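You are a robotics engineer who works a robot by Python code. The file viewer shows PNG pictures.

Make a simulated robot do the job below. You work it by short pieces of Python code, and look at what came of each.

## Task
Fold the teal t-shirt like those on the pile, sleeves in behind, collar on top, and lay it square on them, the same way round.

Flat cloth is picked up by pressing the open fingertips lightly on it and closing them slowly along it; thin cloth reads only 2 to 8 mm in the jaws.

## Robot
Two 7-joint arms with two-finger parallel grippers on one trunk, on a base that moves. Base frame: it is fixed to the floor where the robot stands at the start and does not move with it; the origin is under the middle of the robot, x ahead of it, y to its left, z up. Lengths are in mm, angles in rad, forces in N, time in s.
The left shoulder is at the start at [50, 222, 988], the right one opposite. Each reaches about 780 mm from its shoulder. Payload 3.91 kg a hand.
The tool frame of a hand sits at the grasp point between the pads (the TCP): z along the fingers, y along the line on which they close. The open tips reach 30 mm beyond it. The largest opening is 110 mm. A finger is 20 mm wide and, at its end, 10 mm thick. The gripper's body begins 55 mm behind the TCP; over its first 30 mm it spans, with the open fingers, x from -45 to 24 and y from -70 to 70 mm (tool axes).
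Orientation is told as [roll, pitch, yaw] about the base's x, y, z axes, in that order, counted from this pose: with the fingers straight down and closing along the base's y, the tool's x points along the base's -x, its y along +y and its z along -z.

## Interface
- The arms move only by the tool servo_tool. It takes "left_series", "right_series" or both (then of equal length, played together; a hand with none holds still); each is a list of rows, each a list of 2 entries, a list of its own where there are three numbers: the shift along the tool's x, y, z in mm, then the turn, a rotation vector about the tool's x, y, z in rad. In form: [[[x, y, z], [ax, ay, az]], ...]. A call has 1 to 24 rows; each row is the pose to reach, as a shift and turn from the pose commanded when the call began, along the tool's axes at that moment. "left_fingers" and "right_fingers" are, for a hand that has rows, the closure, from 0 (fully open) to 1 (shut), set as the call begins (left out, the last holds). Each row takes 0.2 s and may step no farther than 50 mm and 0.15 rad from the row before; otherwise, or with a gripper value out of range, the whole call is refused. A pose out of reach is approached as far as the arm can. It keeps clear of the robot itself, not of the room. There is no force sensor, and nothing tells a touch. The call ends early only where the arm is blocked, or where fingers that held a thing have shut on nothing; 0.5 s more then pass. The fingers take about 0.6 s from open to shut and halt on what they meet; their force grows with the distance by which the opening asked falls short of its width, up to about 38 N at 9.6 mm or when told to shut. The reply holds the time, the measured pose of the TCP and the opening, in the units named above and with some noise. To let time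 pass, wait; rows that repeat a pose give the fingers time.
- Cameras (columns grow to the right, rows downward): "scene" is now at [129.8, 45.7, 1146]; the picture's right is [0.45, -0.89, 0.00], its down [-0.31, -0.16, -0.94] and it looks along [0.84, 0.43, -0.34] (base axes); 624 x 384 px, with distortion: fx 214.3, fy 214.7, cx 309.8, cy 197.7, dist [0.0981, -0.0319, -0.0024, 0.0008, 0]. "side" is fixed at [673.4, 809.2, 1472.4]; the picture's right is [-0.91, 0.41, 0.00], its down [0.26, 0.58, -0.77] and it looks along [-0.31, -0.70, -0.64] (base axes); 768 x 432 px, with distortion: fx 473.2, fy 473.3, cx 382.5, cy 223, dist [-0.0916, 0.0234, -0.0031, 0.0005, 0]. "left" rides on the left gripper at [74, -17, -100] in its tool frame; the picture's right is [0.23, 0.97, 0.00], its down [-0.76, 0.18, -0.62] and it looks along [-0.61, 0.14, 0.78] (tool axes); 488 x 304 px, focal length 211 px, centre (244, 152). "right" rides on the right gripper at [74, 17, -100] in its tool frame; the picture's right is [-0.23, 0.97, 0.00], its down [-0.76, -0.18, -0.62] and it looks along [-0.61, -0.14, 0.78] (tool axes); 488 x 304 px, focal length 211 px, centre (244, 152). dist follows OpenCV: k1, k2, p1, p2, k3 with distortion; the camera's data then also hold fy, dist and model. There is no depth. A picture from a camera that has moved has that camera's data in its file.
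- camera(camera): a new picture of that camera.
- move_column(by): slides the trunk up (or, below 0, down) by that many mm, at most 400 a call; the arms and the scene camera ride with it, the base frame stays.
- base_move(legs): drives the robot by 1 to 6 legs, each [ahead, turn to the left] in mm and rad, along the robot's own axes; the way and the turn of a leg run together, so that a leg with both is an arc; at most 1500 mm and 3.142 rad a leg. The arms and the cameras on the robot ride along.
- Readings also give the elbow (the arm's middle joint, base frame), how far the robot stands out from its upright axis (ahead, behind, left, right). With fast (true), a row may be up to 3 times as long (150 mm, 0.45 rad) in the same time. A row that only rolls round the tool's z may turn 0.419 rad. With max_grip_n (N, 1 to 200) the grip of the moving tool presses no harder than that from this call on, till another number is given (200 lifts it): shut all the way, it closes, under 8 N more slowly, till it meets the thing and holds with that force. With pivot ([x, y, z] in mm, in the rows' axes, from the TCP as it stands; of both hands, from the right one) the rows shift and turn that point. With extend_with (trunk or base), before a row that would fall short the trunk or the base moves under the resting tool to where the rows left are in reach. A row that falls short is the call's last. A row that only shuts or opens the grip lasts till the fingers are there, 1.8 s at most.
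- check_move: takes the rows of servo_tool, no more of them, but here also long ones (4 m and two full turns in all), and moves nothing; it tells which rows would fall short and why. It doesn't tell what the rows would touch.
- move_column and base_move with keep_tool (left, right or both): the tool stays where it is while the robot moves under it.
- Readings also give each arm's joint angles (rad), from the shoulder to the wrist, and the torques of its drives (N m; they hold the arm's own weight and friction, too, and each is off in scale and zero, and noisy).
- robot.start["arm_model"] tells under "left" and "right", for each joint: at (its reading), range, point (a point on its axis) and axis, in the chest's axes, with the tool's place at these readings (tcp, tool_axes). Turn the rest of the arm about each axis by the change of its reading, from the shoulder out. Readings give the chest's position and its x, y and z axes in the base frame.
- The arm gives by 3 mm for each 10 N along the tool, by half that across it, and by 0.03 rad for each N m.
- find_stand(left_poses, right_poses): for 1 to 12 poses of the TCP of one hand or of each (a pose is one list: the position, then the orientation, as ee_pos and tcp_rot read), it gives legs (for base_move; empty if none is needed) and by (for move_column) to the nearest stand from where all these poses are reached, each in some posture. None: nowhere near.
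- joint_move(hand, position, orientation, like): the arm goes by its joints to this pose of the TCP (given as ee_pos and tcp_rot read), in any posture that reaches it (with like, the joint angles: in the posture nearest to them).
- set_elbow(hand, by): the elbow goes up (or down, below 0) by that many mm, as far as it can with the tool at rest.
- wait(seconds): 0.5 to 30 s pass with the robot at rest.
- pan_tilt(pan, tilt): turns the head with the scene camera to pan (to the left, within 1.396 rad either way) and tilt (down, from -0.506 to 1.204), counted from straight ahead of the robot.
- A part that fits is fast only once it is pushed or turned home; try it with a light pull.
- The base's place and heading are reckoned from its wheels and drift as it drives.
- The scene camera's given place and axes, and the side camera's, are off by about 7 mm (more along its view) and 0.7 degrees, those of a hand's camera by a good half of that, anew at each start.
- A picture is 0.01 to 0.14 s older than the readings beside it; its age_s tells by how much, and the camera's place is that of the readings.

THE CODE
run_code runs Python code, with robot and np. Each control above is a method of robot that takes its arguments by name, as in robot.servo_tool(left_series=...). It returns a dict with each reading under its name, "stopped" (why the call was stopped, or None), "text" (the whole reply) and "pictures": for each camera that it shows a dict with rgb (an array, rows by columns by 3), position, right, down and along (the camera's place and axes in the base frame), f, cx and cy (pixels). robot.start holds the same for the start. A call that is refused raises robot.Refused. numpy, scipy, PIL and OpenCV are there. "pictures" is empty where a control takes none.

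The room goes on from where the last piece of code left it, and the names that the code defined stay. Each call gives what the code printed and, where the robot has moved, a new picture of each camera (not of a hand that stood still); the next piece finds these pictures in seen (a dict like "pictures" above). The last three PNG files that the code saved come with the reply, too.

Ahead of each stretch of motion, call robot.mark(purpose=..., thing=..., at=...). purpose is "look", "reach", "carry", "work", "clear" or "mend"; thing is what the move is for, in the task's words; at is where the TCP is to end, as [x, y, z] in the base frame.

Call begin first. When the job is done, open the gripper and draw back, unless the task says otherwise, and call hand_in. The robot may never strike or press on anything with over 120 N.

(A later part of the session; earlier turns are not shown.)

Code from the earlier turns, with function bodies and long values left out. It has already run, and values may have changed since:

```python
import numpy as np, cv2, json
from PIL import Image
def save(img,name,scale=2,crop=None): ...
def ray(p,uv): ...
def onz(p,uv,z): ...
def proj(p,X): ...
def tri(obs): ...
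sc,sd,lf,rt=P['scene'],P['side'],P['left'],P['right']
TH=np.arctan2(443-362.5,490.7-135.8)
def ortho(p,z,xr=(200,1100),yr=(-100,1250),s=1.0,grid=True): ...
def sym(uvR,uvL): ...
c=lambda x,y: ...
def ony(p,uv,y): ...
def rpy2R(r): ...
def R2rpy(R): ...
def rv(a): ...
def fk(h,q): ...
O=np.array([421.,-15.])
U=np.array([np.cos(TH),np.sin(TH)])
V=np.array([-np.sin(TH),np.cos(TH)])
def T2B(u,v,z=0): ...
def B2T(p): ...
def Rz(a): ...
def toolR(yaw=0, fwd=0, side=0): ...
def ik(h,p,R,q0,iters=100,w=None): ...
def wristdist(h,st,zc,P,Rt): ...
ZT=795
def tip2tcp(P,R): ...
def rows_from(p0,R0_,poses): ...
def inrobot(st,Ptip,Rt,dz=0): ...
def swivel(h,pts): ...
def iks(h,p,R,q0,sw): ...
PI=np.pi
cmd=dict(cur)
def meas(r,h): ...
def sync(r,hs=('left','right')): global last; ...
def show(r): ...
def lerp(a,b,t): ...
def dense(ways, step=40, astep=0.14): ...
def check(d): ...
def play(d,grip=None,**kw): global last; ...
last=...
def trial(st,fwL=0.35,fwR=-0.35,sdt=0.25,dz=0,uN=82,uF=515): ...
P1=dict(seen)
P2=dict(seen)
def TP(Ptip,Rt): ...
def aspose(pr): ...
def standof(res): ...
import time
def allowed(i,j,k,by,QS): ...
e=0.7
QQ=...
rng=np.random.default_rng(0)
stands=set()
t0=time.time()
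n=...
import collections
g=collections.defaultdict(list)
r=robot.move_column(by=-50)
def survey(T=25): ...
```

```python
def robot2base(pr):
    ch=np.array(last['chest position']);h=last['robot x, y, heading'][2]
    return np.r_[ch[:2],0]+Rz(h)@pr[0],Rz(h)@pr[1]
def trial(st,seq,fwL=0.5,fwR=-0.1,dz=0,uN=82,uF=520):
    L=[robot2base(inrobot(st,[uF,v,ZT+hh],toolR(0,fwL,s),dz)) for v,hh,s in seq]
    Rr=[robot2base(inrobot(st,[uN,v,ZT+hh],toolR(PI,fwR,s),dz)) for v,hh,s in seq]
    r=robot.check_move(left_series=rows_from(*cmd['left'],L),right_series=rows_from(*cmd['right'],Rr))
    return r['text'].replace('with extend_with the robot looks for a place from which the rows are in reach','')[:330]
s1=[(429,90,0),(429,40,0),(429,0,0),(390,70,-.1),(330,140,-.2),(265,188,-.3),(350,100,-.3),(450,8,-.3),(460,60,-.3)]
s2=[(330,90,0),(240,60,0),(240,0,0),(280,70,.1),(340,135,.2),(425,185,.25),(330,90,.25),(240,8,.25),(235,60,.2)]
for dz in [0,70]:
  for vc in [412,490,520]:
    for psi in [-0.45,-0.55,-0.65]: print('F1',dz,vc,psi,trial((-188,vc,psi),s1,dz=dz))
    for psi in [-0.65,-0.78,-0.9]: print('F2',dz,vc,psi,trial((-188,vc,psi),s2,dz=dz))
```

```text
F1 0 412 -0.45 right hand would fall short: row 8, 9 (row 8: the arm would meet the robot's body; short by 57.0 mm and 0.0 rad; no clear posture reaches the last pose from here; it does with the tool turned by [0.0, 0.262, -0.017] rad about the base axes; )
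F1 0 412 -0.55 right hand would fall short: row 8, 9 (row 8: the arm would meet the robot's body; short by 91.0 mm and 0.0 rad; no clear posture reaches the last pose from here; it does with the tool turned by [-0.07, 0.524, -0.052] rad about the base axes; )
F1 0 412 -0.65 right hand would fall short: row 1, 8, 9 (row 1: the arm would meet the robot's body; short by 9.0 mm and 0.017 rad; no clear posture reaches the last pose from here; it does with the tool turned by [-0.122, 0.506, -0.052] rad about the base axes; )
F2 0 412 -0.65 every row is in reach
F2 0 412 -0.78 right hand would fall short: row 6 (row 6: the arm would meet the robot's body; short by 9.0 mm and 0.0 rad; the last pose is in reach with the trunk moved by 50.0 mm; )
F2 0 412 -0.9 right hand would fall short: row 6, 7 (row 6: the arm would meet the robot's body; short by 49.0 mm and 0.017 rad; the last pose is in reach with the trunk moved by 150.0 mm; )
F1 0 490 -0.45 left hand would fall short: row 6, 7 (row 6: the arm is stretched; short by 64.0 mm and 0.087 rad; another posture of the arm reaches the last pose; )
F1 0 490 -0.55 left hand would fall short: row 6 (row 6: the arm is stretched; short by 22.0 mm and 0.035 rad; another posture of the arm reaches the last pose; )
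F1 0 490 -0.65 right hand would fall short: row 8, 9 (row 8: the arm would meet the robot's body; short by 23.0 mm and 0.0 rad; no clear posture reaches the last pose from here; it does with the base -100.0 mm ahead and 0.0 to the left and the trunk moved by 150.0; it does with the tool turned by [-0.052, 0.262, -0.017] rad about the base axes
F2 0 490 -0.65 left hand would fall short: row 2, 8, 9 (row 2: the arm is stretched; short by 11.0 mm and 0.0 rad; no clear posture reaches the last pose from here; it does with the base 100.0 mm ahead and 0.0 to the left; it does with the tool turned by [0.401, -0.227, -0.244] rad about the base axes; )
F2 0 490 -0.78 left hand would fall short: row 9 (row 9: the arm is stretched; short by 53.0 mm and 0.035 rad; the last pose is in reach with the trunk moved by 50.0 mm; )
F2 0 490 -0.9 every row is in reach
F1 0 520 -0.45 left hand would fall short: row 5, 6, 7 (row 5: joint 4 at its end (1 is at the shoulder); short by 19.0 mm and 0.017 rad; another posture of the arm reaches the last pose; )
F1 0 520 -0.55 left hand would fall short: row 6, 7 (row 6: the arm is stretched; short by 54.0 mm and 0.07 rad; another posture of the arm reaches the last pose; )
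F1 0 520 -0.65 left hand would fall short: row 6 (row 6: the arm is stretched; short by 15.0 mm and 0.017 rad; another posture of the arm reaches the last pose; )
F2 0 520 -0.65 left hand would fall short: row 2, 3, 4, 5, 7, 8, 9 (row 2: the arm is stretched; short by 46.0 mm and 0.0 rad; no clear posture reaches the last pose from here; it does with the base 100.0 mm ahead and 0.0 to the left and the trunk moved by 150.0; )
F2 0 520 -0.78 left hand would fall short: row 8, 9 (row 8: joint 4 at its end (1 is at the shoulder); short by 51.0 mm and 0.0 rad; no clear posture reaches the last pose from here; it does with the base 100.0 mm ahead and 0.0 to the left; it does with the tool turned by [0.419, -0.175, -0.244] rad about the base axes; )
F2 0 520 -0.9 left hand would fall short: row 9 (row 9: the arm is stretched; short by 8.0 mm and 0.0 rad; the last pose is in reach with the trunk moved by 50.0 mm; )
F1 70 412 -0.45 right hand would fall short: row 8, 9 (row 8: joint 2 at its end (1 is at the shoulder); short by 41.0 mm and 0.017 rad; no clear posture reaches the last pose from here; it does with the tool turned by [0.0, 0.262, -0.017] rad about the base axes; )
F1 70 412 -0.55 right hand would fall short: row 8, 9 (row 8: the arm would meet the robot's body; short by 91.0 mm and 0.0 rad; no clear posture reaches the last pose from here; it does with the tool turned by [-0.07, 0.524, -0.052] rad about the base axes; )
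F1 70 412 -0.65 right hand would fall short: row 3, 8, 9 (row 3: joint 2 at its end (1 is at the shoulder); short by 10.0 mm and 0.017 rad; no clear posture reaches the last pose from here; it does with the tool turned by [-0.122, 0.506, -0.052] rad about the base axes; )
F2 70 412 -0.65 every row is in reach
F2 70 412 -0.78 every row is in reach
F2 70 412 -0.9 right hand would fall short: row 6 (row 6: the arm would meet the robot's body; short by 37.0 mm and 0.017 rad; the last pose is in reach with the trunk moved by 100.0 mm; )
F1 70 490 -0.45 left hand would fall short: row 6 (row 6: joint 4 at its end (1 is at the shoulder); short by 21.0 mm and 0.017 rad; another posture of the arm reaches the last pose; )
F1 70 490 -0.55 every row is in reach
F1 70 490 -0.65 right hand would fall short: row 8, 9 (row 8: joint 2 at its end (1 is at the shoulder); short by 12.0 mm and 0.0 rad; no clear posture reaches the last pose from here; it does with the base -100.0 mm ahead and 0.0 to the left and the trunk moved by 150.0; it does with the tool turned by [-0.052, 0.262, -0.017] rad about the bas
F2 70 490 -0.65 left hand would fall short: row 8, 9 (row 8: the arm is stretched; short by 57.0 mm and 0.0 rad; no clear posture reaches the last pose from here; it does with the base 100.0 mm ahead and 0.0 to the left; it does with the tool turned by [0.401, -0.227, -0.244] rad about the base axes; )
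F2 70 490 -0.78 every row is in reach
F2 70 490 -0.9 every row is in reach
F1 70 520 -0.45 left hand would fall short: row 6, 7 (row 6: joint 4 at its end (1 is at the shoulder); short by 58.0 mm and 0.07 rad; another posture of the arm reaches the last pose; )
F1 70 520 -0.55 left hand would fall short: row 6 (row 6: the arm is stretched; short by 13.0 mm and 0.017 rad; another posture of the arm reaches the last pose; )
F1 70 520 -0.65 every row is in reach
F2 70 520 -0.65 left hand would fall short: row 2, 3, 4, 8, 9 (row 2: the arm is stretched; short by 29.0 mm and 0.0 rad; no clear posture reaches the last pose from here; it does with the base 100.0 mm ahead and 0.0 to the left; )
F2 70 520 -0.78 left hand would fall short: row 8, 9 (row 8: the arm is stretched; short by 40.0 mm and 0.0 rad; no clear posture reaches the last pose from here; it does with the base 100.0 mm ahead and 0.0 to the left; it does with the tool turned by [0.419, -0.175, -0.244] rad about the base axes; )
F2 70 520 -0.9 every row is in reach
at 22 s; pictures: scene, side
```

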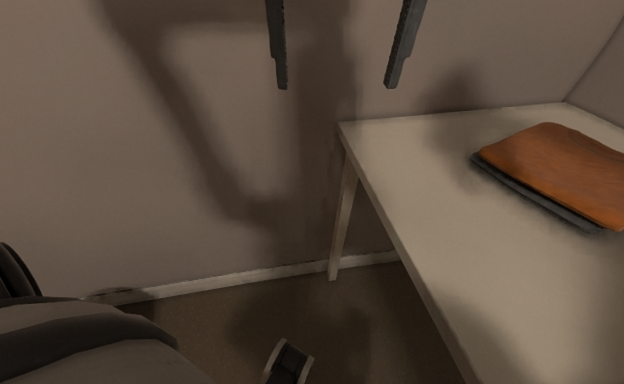

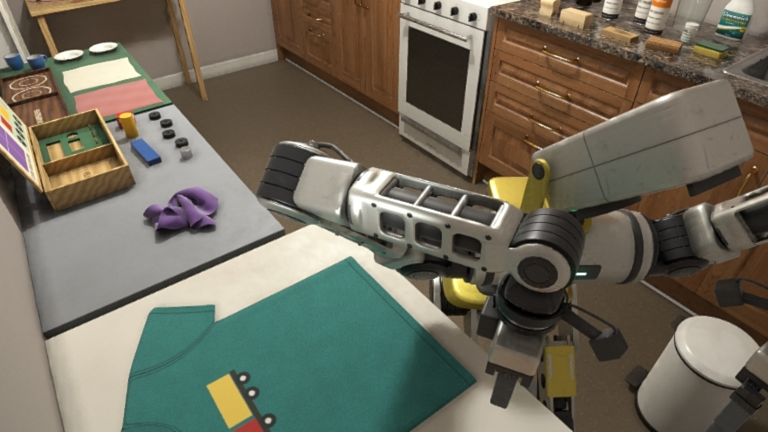

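```python
P3=dict(P2)
for k in ['scene','left','right']: P3[k]=robot.camera(camera=k)['pictures'][k]
def orthoT(p,z,ur=(0,620),vr=(0,1050),s=1.0,grid=50):
    us=np.arange(ur[1],ur[0],-1/s); vs=np.arange(vr[1],vr[0],-1/s)
    Vv,Uu=np.meshgrid(vs,us)
    xy=O+Uu.ravel()[:,None]*U+Vv.ravel()[:,None]*V
    D=np.c_[xy,np.full(len(xy),z)]-p['position']
    c=np.stack([D@p['right'],D@p['down'],D@p['along']],1)
    x=c[:,0]/c[:,2];y=c[:,1]/c[:,2];r2=x*x+y*y
    k1,k2,p1,p2,k3=p.get('dist',np.zeros(5))
    f=1+k1*r2+k2*r2**2
    xd=x*f+2*p1*x*y+p2*(r2+2*x*x); yd=y*f+p1*(r2+2*y*y)+2*p2*x*y
    u=p['f']*xd+p['cx'];v=p.get('fy',p['f'])*yd+p['cy']
    bad=(c[:,2]<=0)|(r2>3.2);u[bad]=-10;v[bad]=-10
    im=cv2.remap(p['rgb'],u.reshape(Uu.shape).astype('f4'),v.reshape(Uu.shape).astype('f4'),cv2.INTER_CUBIC)
    im=np.clip(255*(im/255.)**0.75,0,255).astype('u1')
    if grid:
        ov=im.copy()
        for g in range(int(np.ceil(ur[0]/grid))*grid,ur[1],grid):
            r_=int(round((ur[1]-g)*s));cv2.line(ov,(0,r_),(im.shape[1],r_),(255,255,255),1)
        for g in range(int(np.ceil(vr[0]/grid))*grid,vr[1],grid):
            cc=int(round((vr[1]-g)*s));cv2.line(ov,(cc,0),(cc,im.shape[0]),(255,255,255),1)
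        im=cv2.addWeighted(im,0.7,ov,0.3,0)
        for g in range(int(np.ceil(ur[0]/grid))*grid,ur[1],grid): cv2.putText(im,str(g),(2,int((ur[1]-g)*s)-2),0,0.4,(255,255,0),1)
        for g in range(int(np.ceil(vr[0]/grid))*grid,vr[1],grid): cv2.putText(im,str(g),(int((vr[1]-g)*s)+2,12),0,0.4,(255,255,0),1)
    return im
def tile(ims,name,n=2):
    while len(ims)%n: ims=ims+[np.zeros_like(ims[0])]
    Image.fromarray(np.vstack([np.hstack(ims[i:i+n]) for i in range(0,len(ims),n)])).save(name)
tile([orthoT(p,836,(100,480),(580,940),1.5) for p in [P2['scene'],P3['scene'],sc,P2['right'],P2['left'],lf]],'a.png',3)
tile([orthoT(p,797,(-20,600),(300,680),1.3) for p in [P2['right'],P3['right'],sd]],'b.png',3)
print('pile NL',B2T(tri([(P2['scene'],(463.5,174.5)),(P2['left'],(34,41)),(lf,(403,140))])[0]))
print('pile NR',B2T(tri([(P2['scene'],(583,252)),(P2['right'],(350,40)),(P3['right'],(367,48)),(sc,(193,224))])[0]))
print('hemL',tri([(P2['right'],(195.5,88)),(P3['right'],(189.5,101))]))
for dz in [100]:
  for vc,psi in [(500,-0.6),(500,-0.7),(520,-0.7),(520,-0.77),(540,-0.8),(550,-0.85),(570,-0.9)]:
    print(dz,vc,psi,'F1',trial((-190,vc,psi),s1,dz=dz)[:130],'\n      F2',trial((-190,vc,psi),s2,dz=dz)[:130])
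```

```text
pile NL [185.61 817.39 830.2 ]
pile NR [249.61 652.45 816.6 ]
hemL (array([354.8, 499.4, 798.1]), [0.2, 0.2])
100 500 -0.6 F1 every row is in reach 
      F2 left hand would fall short: row 2, 3, 4, 8, 9 (row 2: the arm is stretched; short by 25.0 mm and 0.0 rad; no clear posture reaches
100 500 -0.7 F1 right hand would fall short: row 8, 9 (row 8: joint 2 at its end (1 is at the shoulder); short by 19.0 mm and 0.0 rad; no clear po 
      F2 left hand would fall short: row 8, 9 (row 8: the arm is stretched; short by 51.0 mm and 0.0 rad; no clear posture reaches the last
100 520 -0.7 F1 right hand would fall short: row 9 (row 9: joint 2 at its end (1 is at the shoulder); short by 18.0 mm and 0.017 rad; the last pos 
      F2 left hand would fall short: row 2, 3, 8, 9 (row 2: the arm is stretched; short by 11.0 mm and 0.0 rad; no clear posture reaches th
100 520 -0.77 F1 right hand would fall short: row 8, 9 (row 8: joint 2 at its end (1 is at the shoulder); short by 21.0 mm and 0.0 rad; no clear po 
      F2 left hand would fall short: row 8, 9 (row 8: the arm is stretched; short by 47.0 mm and 0.0 rad; no clear posture reaches the last
100 540 -0.8 F1 right hand would fall short: row 8, 9 (row 8: joint 2 at its end (1 is at the shoulder); short by 6.0 mm and 0.0 rad; no clear pos 
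      F2 left hand would fall short: row 8, 9 (row 8: the arm is stretched; short by 61.0 mm and 0.0 rad; no clear posture reaches the last
100 550 -0.85 F1 right hand would fall short: row 8, 9 (row 8: joint 2 at its end (1 is at the shoulder); short by 13.0 mm and 0.017 rad; no clear  
      F2 left hand would fall short: row 8, 9 (row 8: the arm is stretched; short by 55.0 mm and 0.0 rad; no clear posture reaches the last
100 570 -0.9 F1 right hand would fall short: row 8, 9 (row 8: joint 2 at its end (1 is at the shoulder); short by 9.0 mm and 0.0 rad; no clear pos 
      F2 left hand would fall short: row 8, 9 (row 8: the arm is stretched; short by 61.0 mm and 0.0 rad; no clear posture reaches the last
at 22 s; pictures: scene, side, a.png, b.png
```

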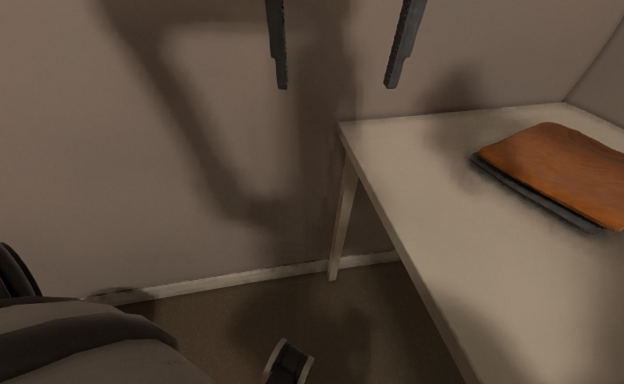

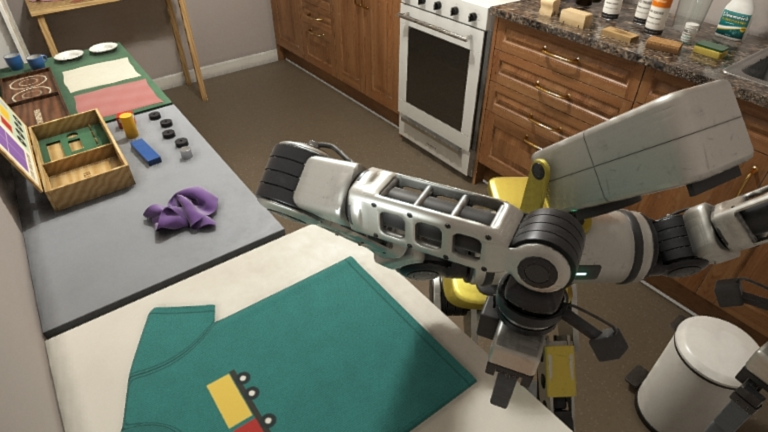

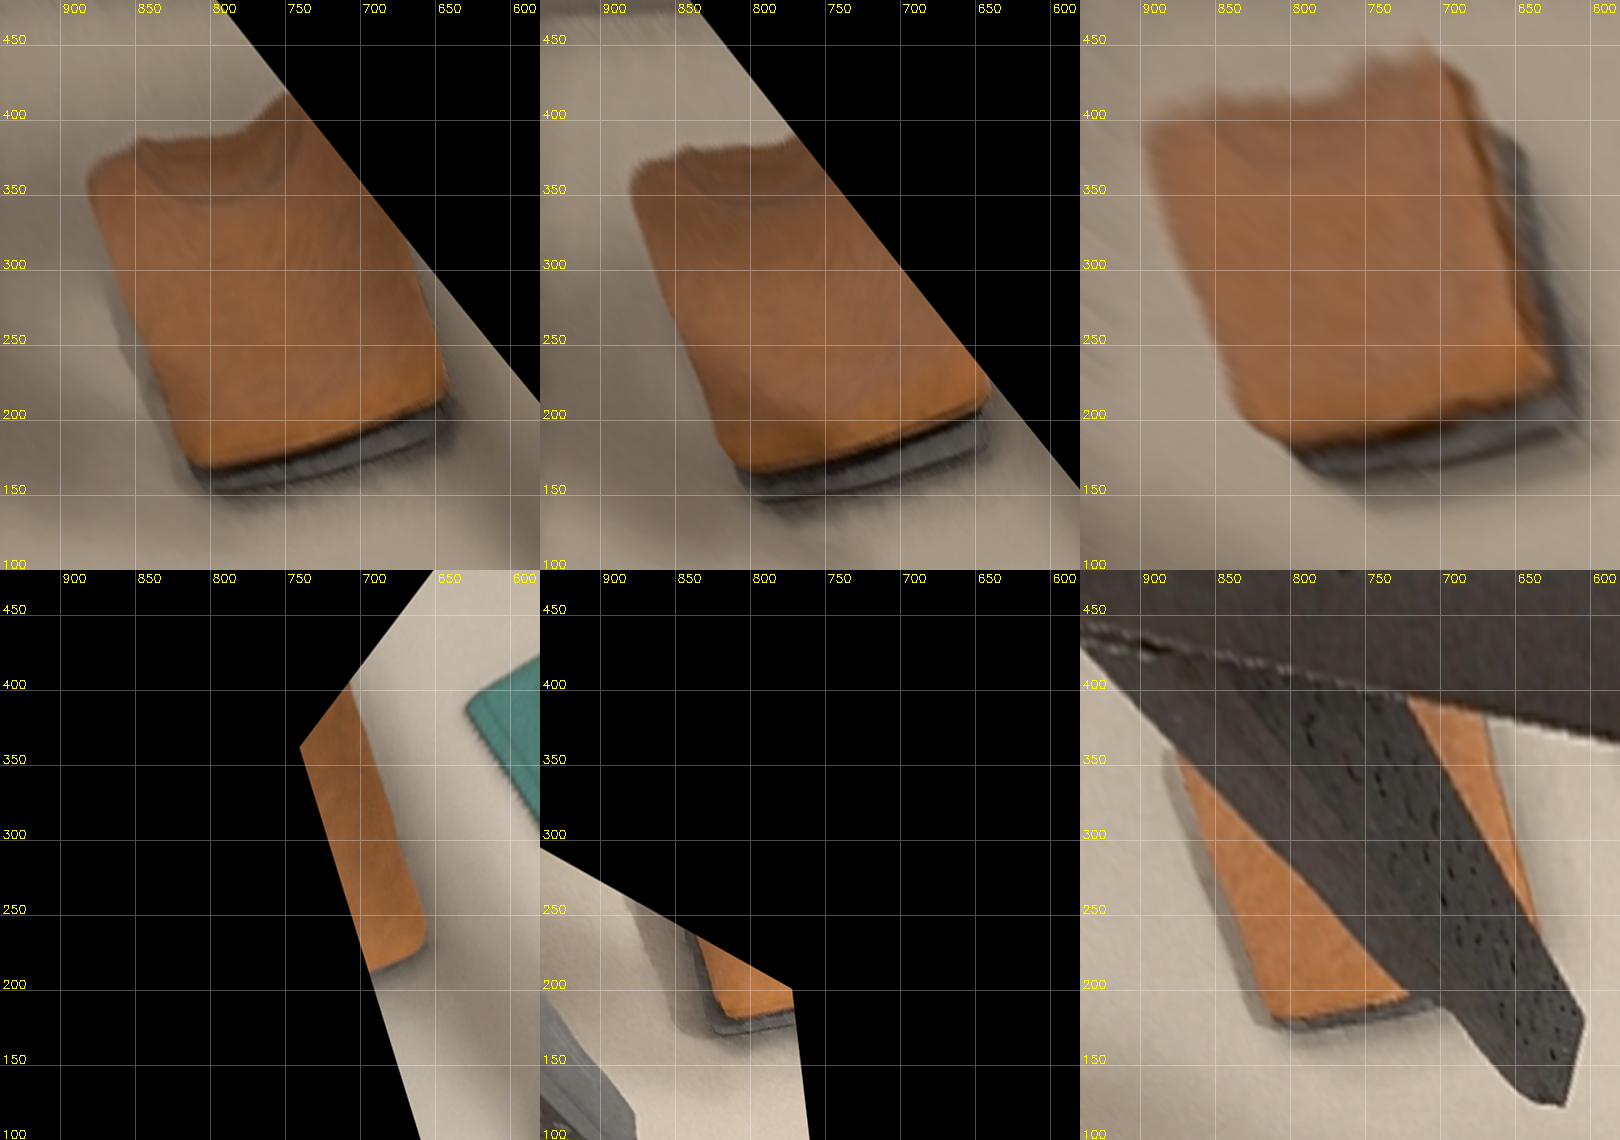

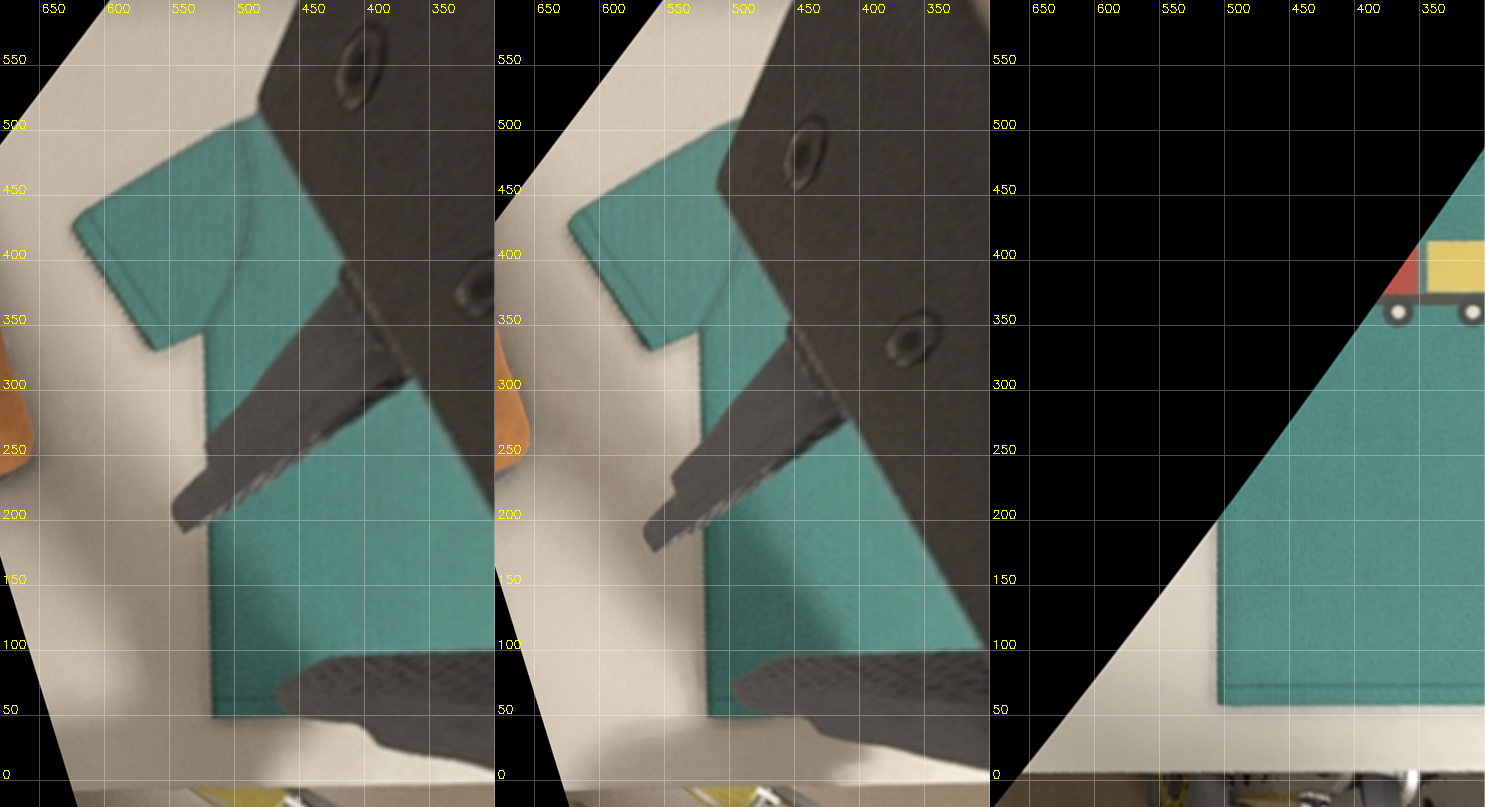

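```python
def zoom(p,box,s,name=None,gamma=0.75):
    x0,y0,x1,y1=box
    M=np.array([[s,0,-x0*s],[0,s,-y0*s]],float)
    im=cv2.warpAffine(p['rgb'],M,(int((x1-x0)*s),int((y1-y0)*s)),flags=cv2.INTER_CUBIC)
    im=np.clip(255*(im/255.)**gamma,0,255).astype('u1')
    stp=10 if s>=5 else 20
    for x in range(int(np.ceil(x0/stp))*stp,x1,stp): cv2.line(im,(int((x-x0)*s),0),(int((x-x0)*s),6),(255,255,0),1);cv2.putText(im,str(x),(int((x-x0)*s)-10,18),0,0.35,(255,255,0),1)
    for y in range(int(np.ceil(y0/stp))*stp,y1,stp): cv2.line(im,(0,int((y-y0)*s)),(6,int((y-y0)*s)),(255,255,0),1);cv2.putText(im,str(y),(8,int((y-y0)*s)+4),0,0.35,(255,255,0),1)
    if name: Image.fromarray(im).save(name)
    return im
zoom(P2['scene'],(320,100,624,270),5,'a.png');zoom(P3['scene'],(320,85,624,255),5,'b.png');zoom(sc,(120,180,230,240),12,'c.png')
```

```text
at 22 s; pictures: a.png, b.png, c.png
```

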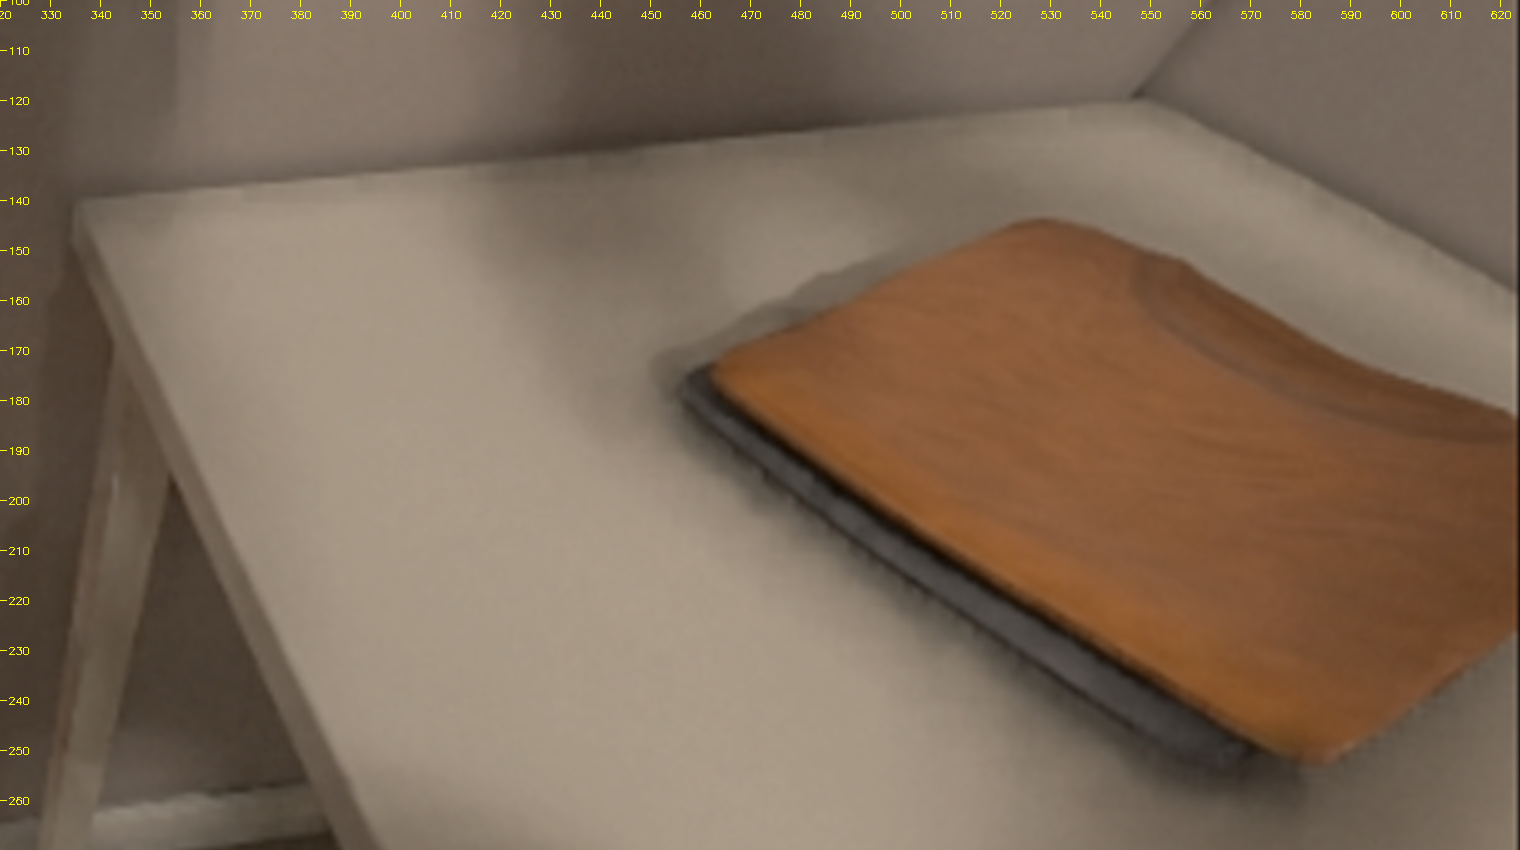

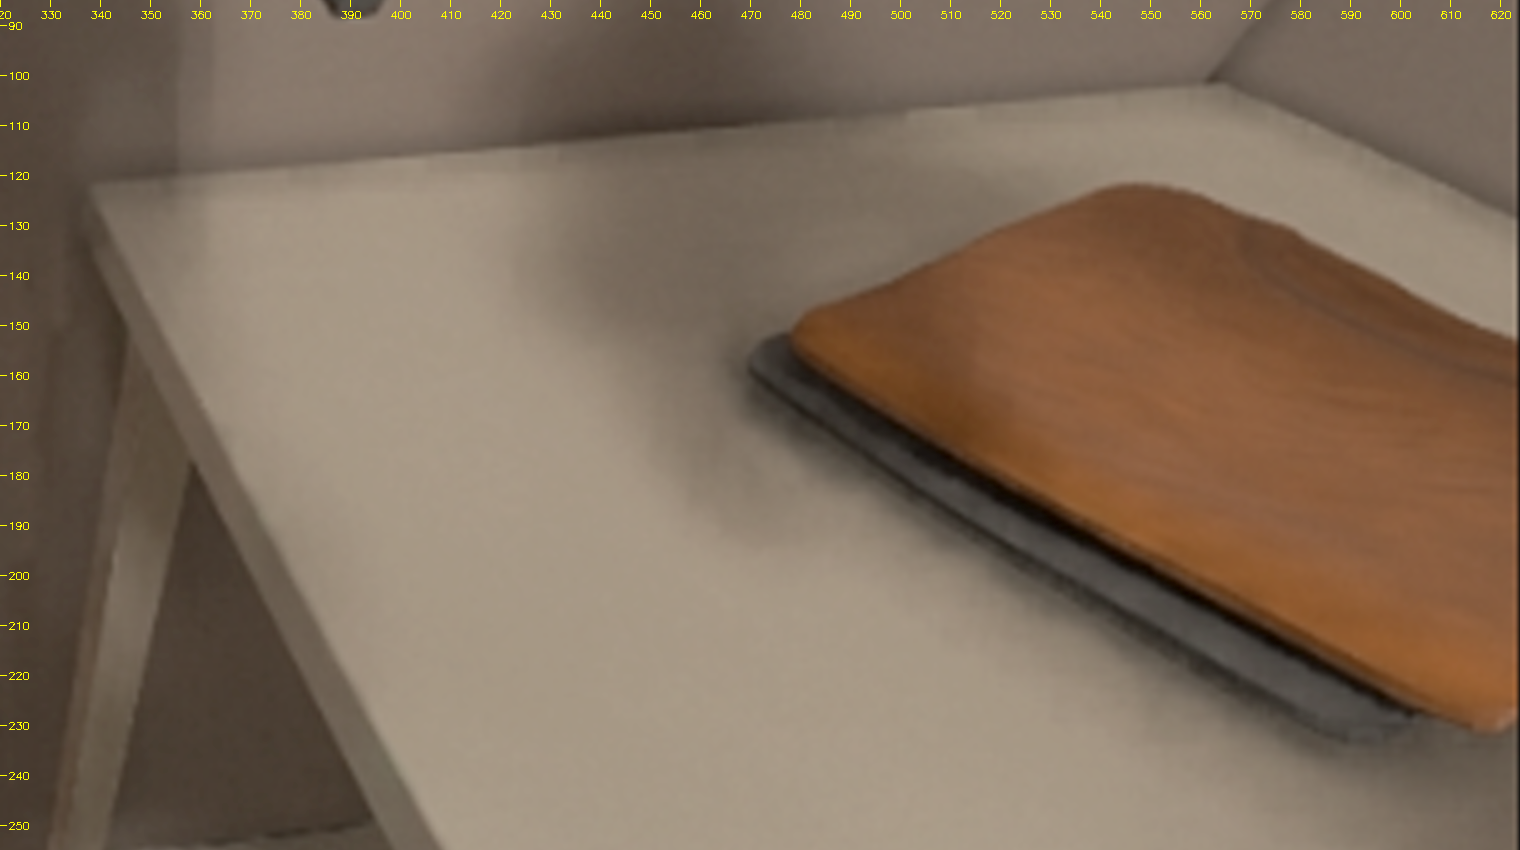

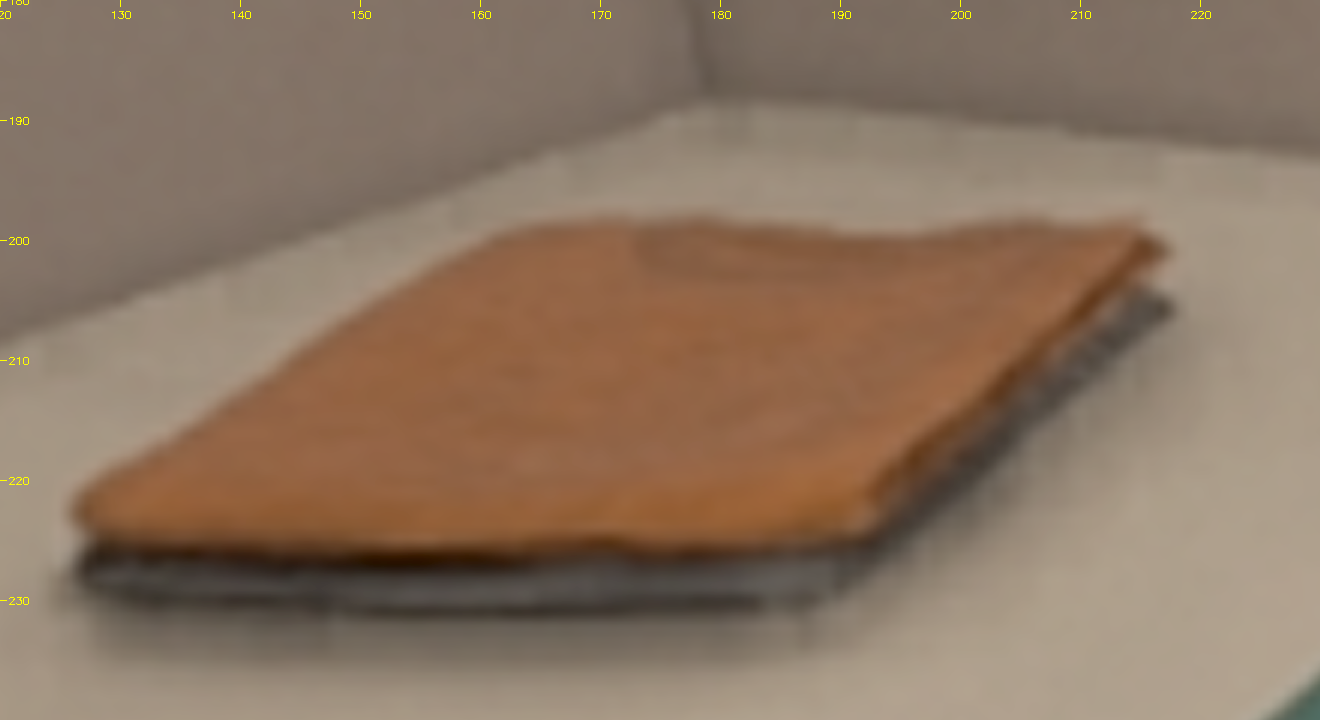

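```python
A,B=P2['scene'],P3['scene']
for n,a,b in [('tabNL',(335,140),(338,122)),('tabFL',(548.5,119.7),(565,101.7)),('orNL',(461.7,174),(478,152.5)),('grNL',(456,178),(469.5,157.8)),('orFL',(528,143.3),(547,121.6)),('neckL',(556,151.8),(577,130.2)),('orNR',(584,253),(617,231.5)),('grNR',(566,254.5),(592,233.6))]:
    X,e=tri([(A,a),(B,b)]);print(n,B2T(X).round(),e, 'at797',B2T(onz(A,a,797)).round(),'at828',B2T(onz(A,a,828)).round())
for n,a in dict(orNL=(126,222.5),orFL=(163,199),neckL=(178,198),neckR=(205,198.3),orFR=(215,198.3),orFR2=(217.3,201),orNR=(192,224),grNL=(126.5,228),grNR=(190,229),grFR=(217.7,205.5),tabFL=(179,188.2)).items():
    print(n,[B2T(onz(sc,a,z)).round().tolist() for z in (797,810,828,836)])
```

```text
tabNL [ -14. 1030.  797.] [1.5, 1.5] at797 [ -15. 1031.  797.] at828 [-29. 981. 828.]
tabFL [ 580. 1028.  797.] [1.5, 1.5] at797 [ 579. 1030.  797.] at828 [505. 979. 828.]
orNL [186. 823. 824.] [1.1, 1.1] at797 [219. 852. 797.] at828 [181. 820. 828.]
grNL [194. 837. 802.] [0.1, 0.1] at797 [200. 842. 797.] at828 [164. 811. 828.]
orFL [377. 894. 828.] [0.6, 0.6] at797 [436. 934. 797.] at828 [376. 894. 828.]
neckL [417. 864. 822.] [0.3, 0.3] at797 [467. 893. 797.] at828 [404. 856. 828.]
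orNR [250. 648. 817.] [0.3, 0.3] at797 [278. 656. 797.] at828 [234. 643. 828.]
grNR [256. 661. 791.] [1.9, 1.9] at797 [250. 657. 797.] at828 [209. 645. 828.]
orNL [[254.0, 913.0, 797.0], [235.0, 884.0, 810.0], [208.0, 843.0, 828.0], [196.0, 825.0, 836.0]]
orFL [[475.0, 994.0, 797.0], [447.0, 961.0, 810.0], [409.0, 917.0, 828.0], [392.0, 897.0, 836.0]]
neckL [[502.0, 942.0, 797.0], [473.0, 912.0, 810.0], [433.0, 870.0, 828.0], [416.0, 851.0, 836.0]]
neckR [[529.0, 824.0, 797.0], [499.0, 798.0, 810.0], [458.0, 762.0, 828.0], [439.0, 746.0, 836.0]]
orFR [[540.0, 781.0, 797.0], [510.0, 757.0, 810.0], [468.0, 723.0, 828.0], [449.0, 708.0, 836.0]]
orFR2 [[512.0, 749.0, 797.0], [483.0, 726.0, 810.0], [442.0, 694.0, 828.0], [424.0, 679.0, 836.0]]
orNR [[296.0, 690.0, 797.0], [275.0, 669.0, 810.0], [245.0, 640.0, 828.0], [232.0, 627.0, 836.0]]
grNL [[223.0, 872.0, 797.0], [205.0, 844.0, 810.0], [179.0, 805.0, 828.0], [168.0, 788.0, 836.0]]
grNR [[263.0, 670.0, 797.0], [244.0, 649.0, 810.0], [216.0, 621.0, 828.0], [204.0, 609.0, 836.0]]
grFR [[466.0, 714.0, 797.0], [438.0, 692.0, 810.0], [400.0, 661.0, 828.0], [383.0, 648.0, 836.0]]
tabFL [[626.0, 1054.0, 797.0], [593.0, 1019.0, 810.0], [547.0, 971.0, 828.0], [526.0, 950.0, 836.0]]
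at 22 s; pictures: none, as the robot has not moved
```

```python
for vc,p1,p2 in [(495,-0.6,-0.88),(500,-0.62,-0.9)]:
    print(vc,'F1',trial((-192,vc,p1),s1,dz=75)[:130],'\n      F2',trial((-195,vc,p2),s2,dz=75)[:130])
legs=[[-22,0.62],[110,0],[0,-1.1],[8,-1.09]]
print(standof({'legs':legs}))
robot.mark(purpose='reach',thing='teal t-shirt',at=(T2B(-188,498)+Rz(-0.61+TH)@np.array([370,140,1065.])).tolist())
r=robot.move_column(by=75);sync(r)
r=robot.base_move(legs=legs);sync(r);show(r);print(standof({'legs':[]}))
```

```text
495 F1 every row is in reach 
      F2 every row is in reach
500 F1 every row is in reach 
      F2 every row is in reach
(array([-188.,  501.]), np.float64(-0.611))
t 32.0 stopped None base [122.9, 434.9, -0.403] chest [124.9, 435.9, 1012.2] out [420.0, 290.0, 430.0, 460.0]
left tcp [ 519.6  420.  1064.4] tipT [ 192.4  402.3 1034.4] err [0. 0. 0.] [0. 0. 0.] w 109.9 
    q [2.698, 0.511, -2.215, 1.737, 2.485, -1.534, 1.377] elbT [ 161.  690. 1249.] tq [8.15, -0.74, 3.24, -4.52, 0.08, -0.04, 0.06]
right tcp [ 364.8  182.  1065.3] tipT [ -11.3  204.7 1035.3] err [0. 0. 0.] [0. 0. 0.] w 50.5 
    q [2.651, 0.648, -2.0, 1.901, -0.703, 1.614, -0.059] elbT [-274.   90. 1227.] tq [8.09, -1.61, 3.71, -3.54, -0.07, 0.02, -0.03]
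(array([-191.,  505.]), np.float64(-0.626))
at 32 s; pictures: scene, right, left, side
```

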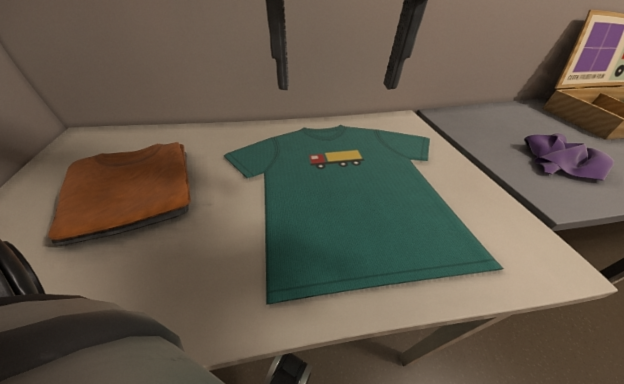

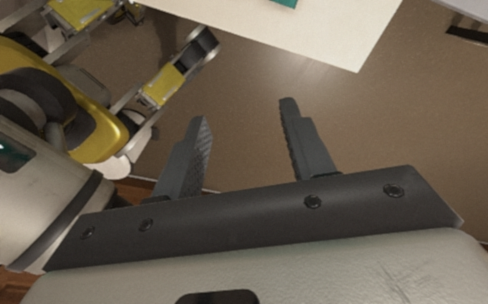

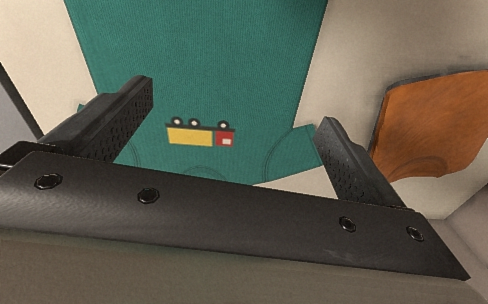

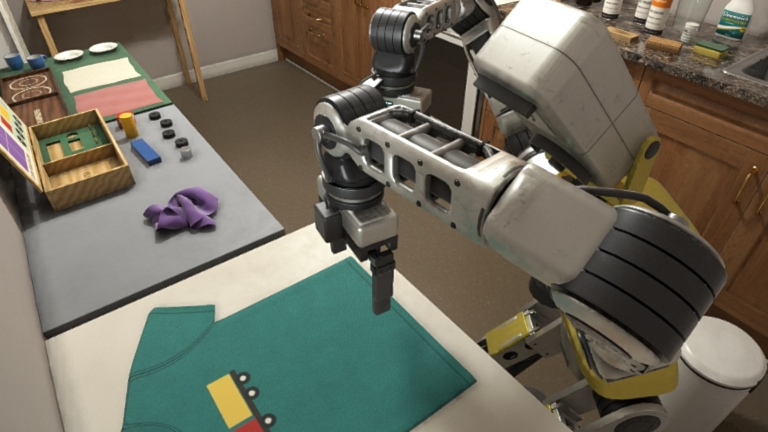

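```python
P4=dict(seen);R4=last
zoom(P4['scene'],(210,70,520,315),5,'a.png');zoom(P4['left'],(60,60,350,200),5,'b.png');zoom(P4['right'],(170,0,420,160),5,'c.png')
```

```text
at 32 s; pictures: a.png, b.png, c.png
```

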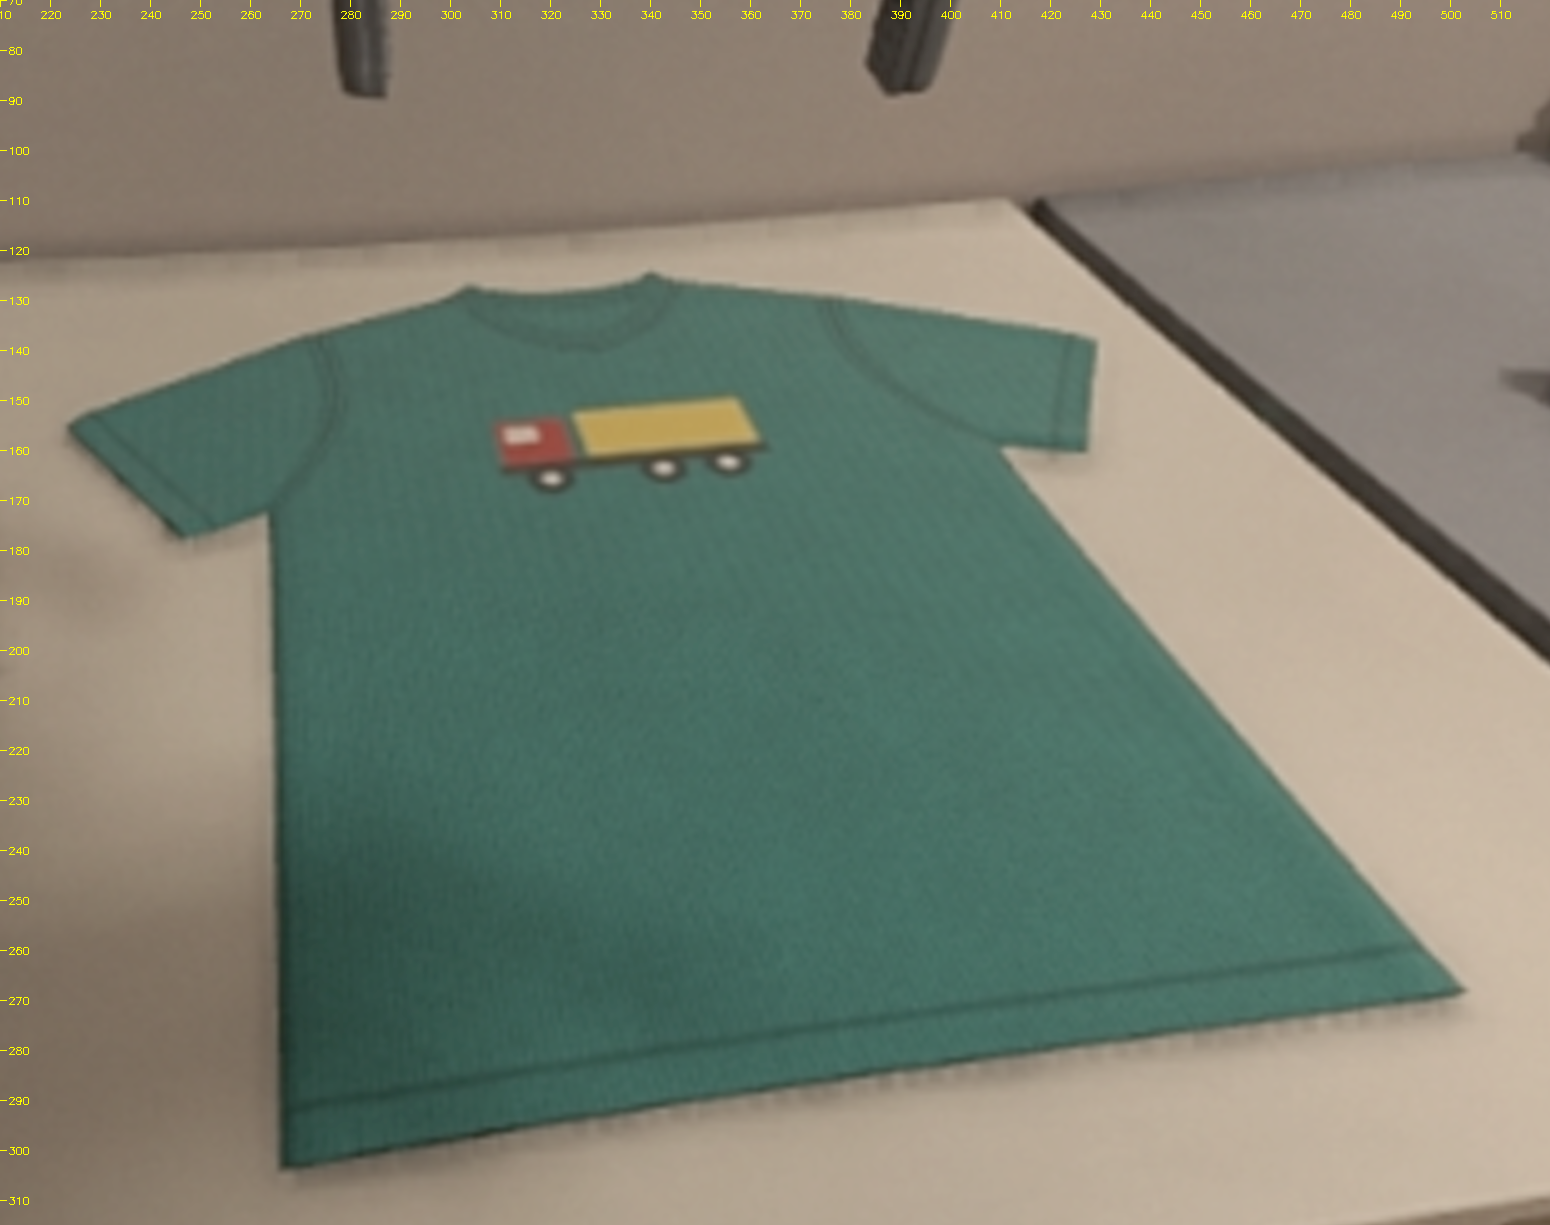

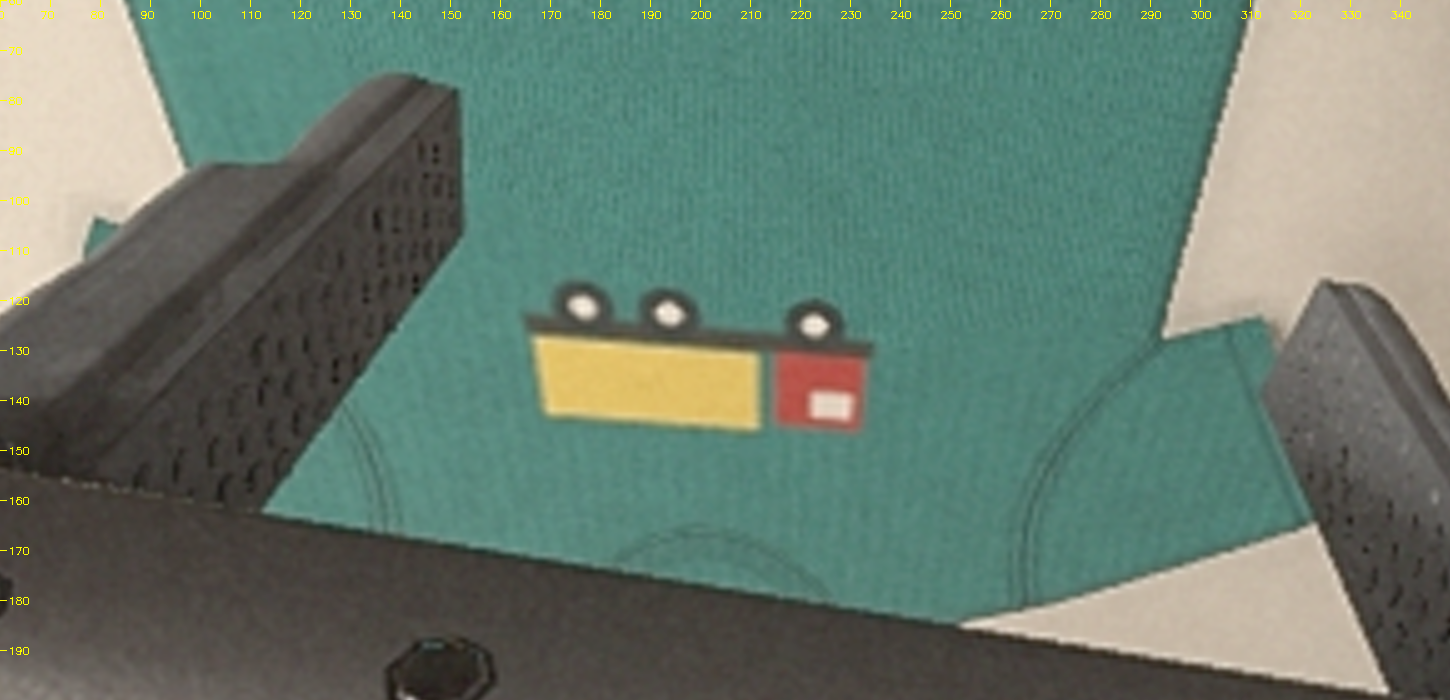

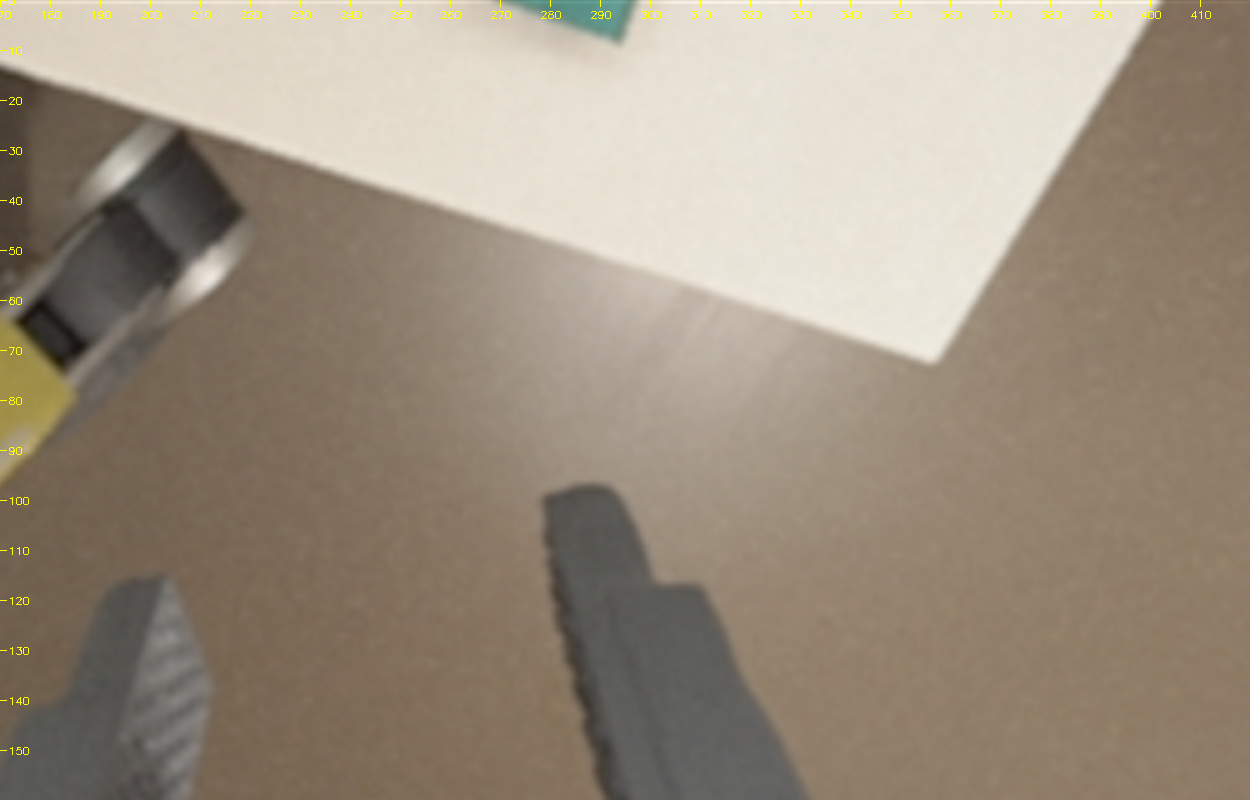

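```python
a=zoom(sd,(190,355,300,432),7);b=zoom(sc,(260,205,370,282),7);Image.fromarray(np.hstack([a,b])).save('a.png')
a=zoom(P3['right'],(170,80,470,170),5);b=zoom(P1['left'],(100,50,400,140),5);Image.fromarray(np.vstack([a,b])).save('b.png')
a=zoom(P1['scene'],(250,190,410,260),5);b=zoom(P4['scene'],(40,110,200,260),5);c_=zoom(P4['scene'],(464,250,624,310),5)
Image.fromarray(np.hstack([np.vstack([a,c_,np.zeros((100,800,3),'u1')]),b])).save('c.png')
```

```text
at 32 s; pictures: a.png, b.png, c.png
```

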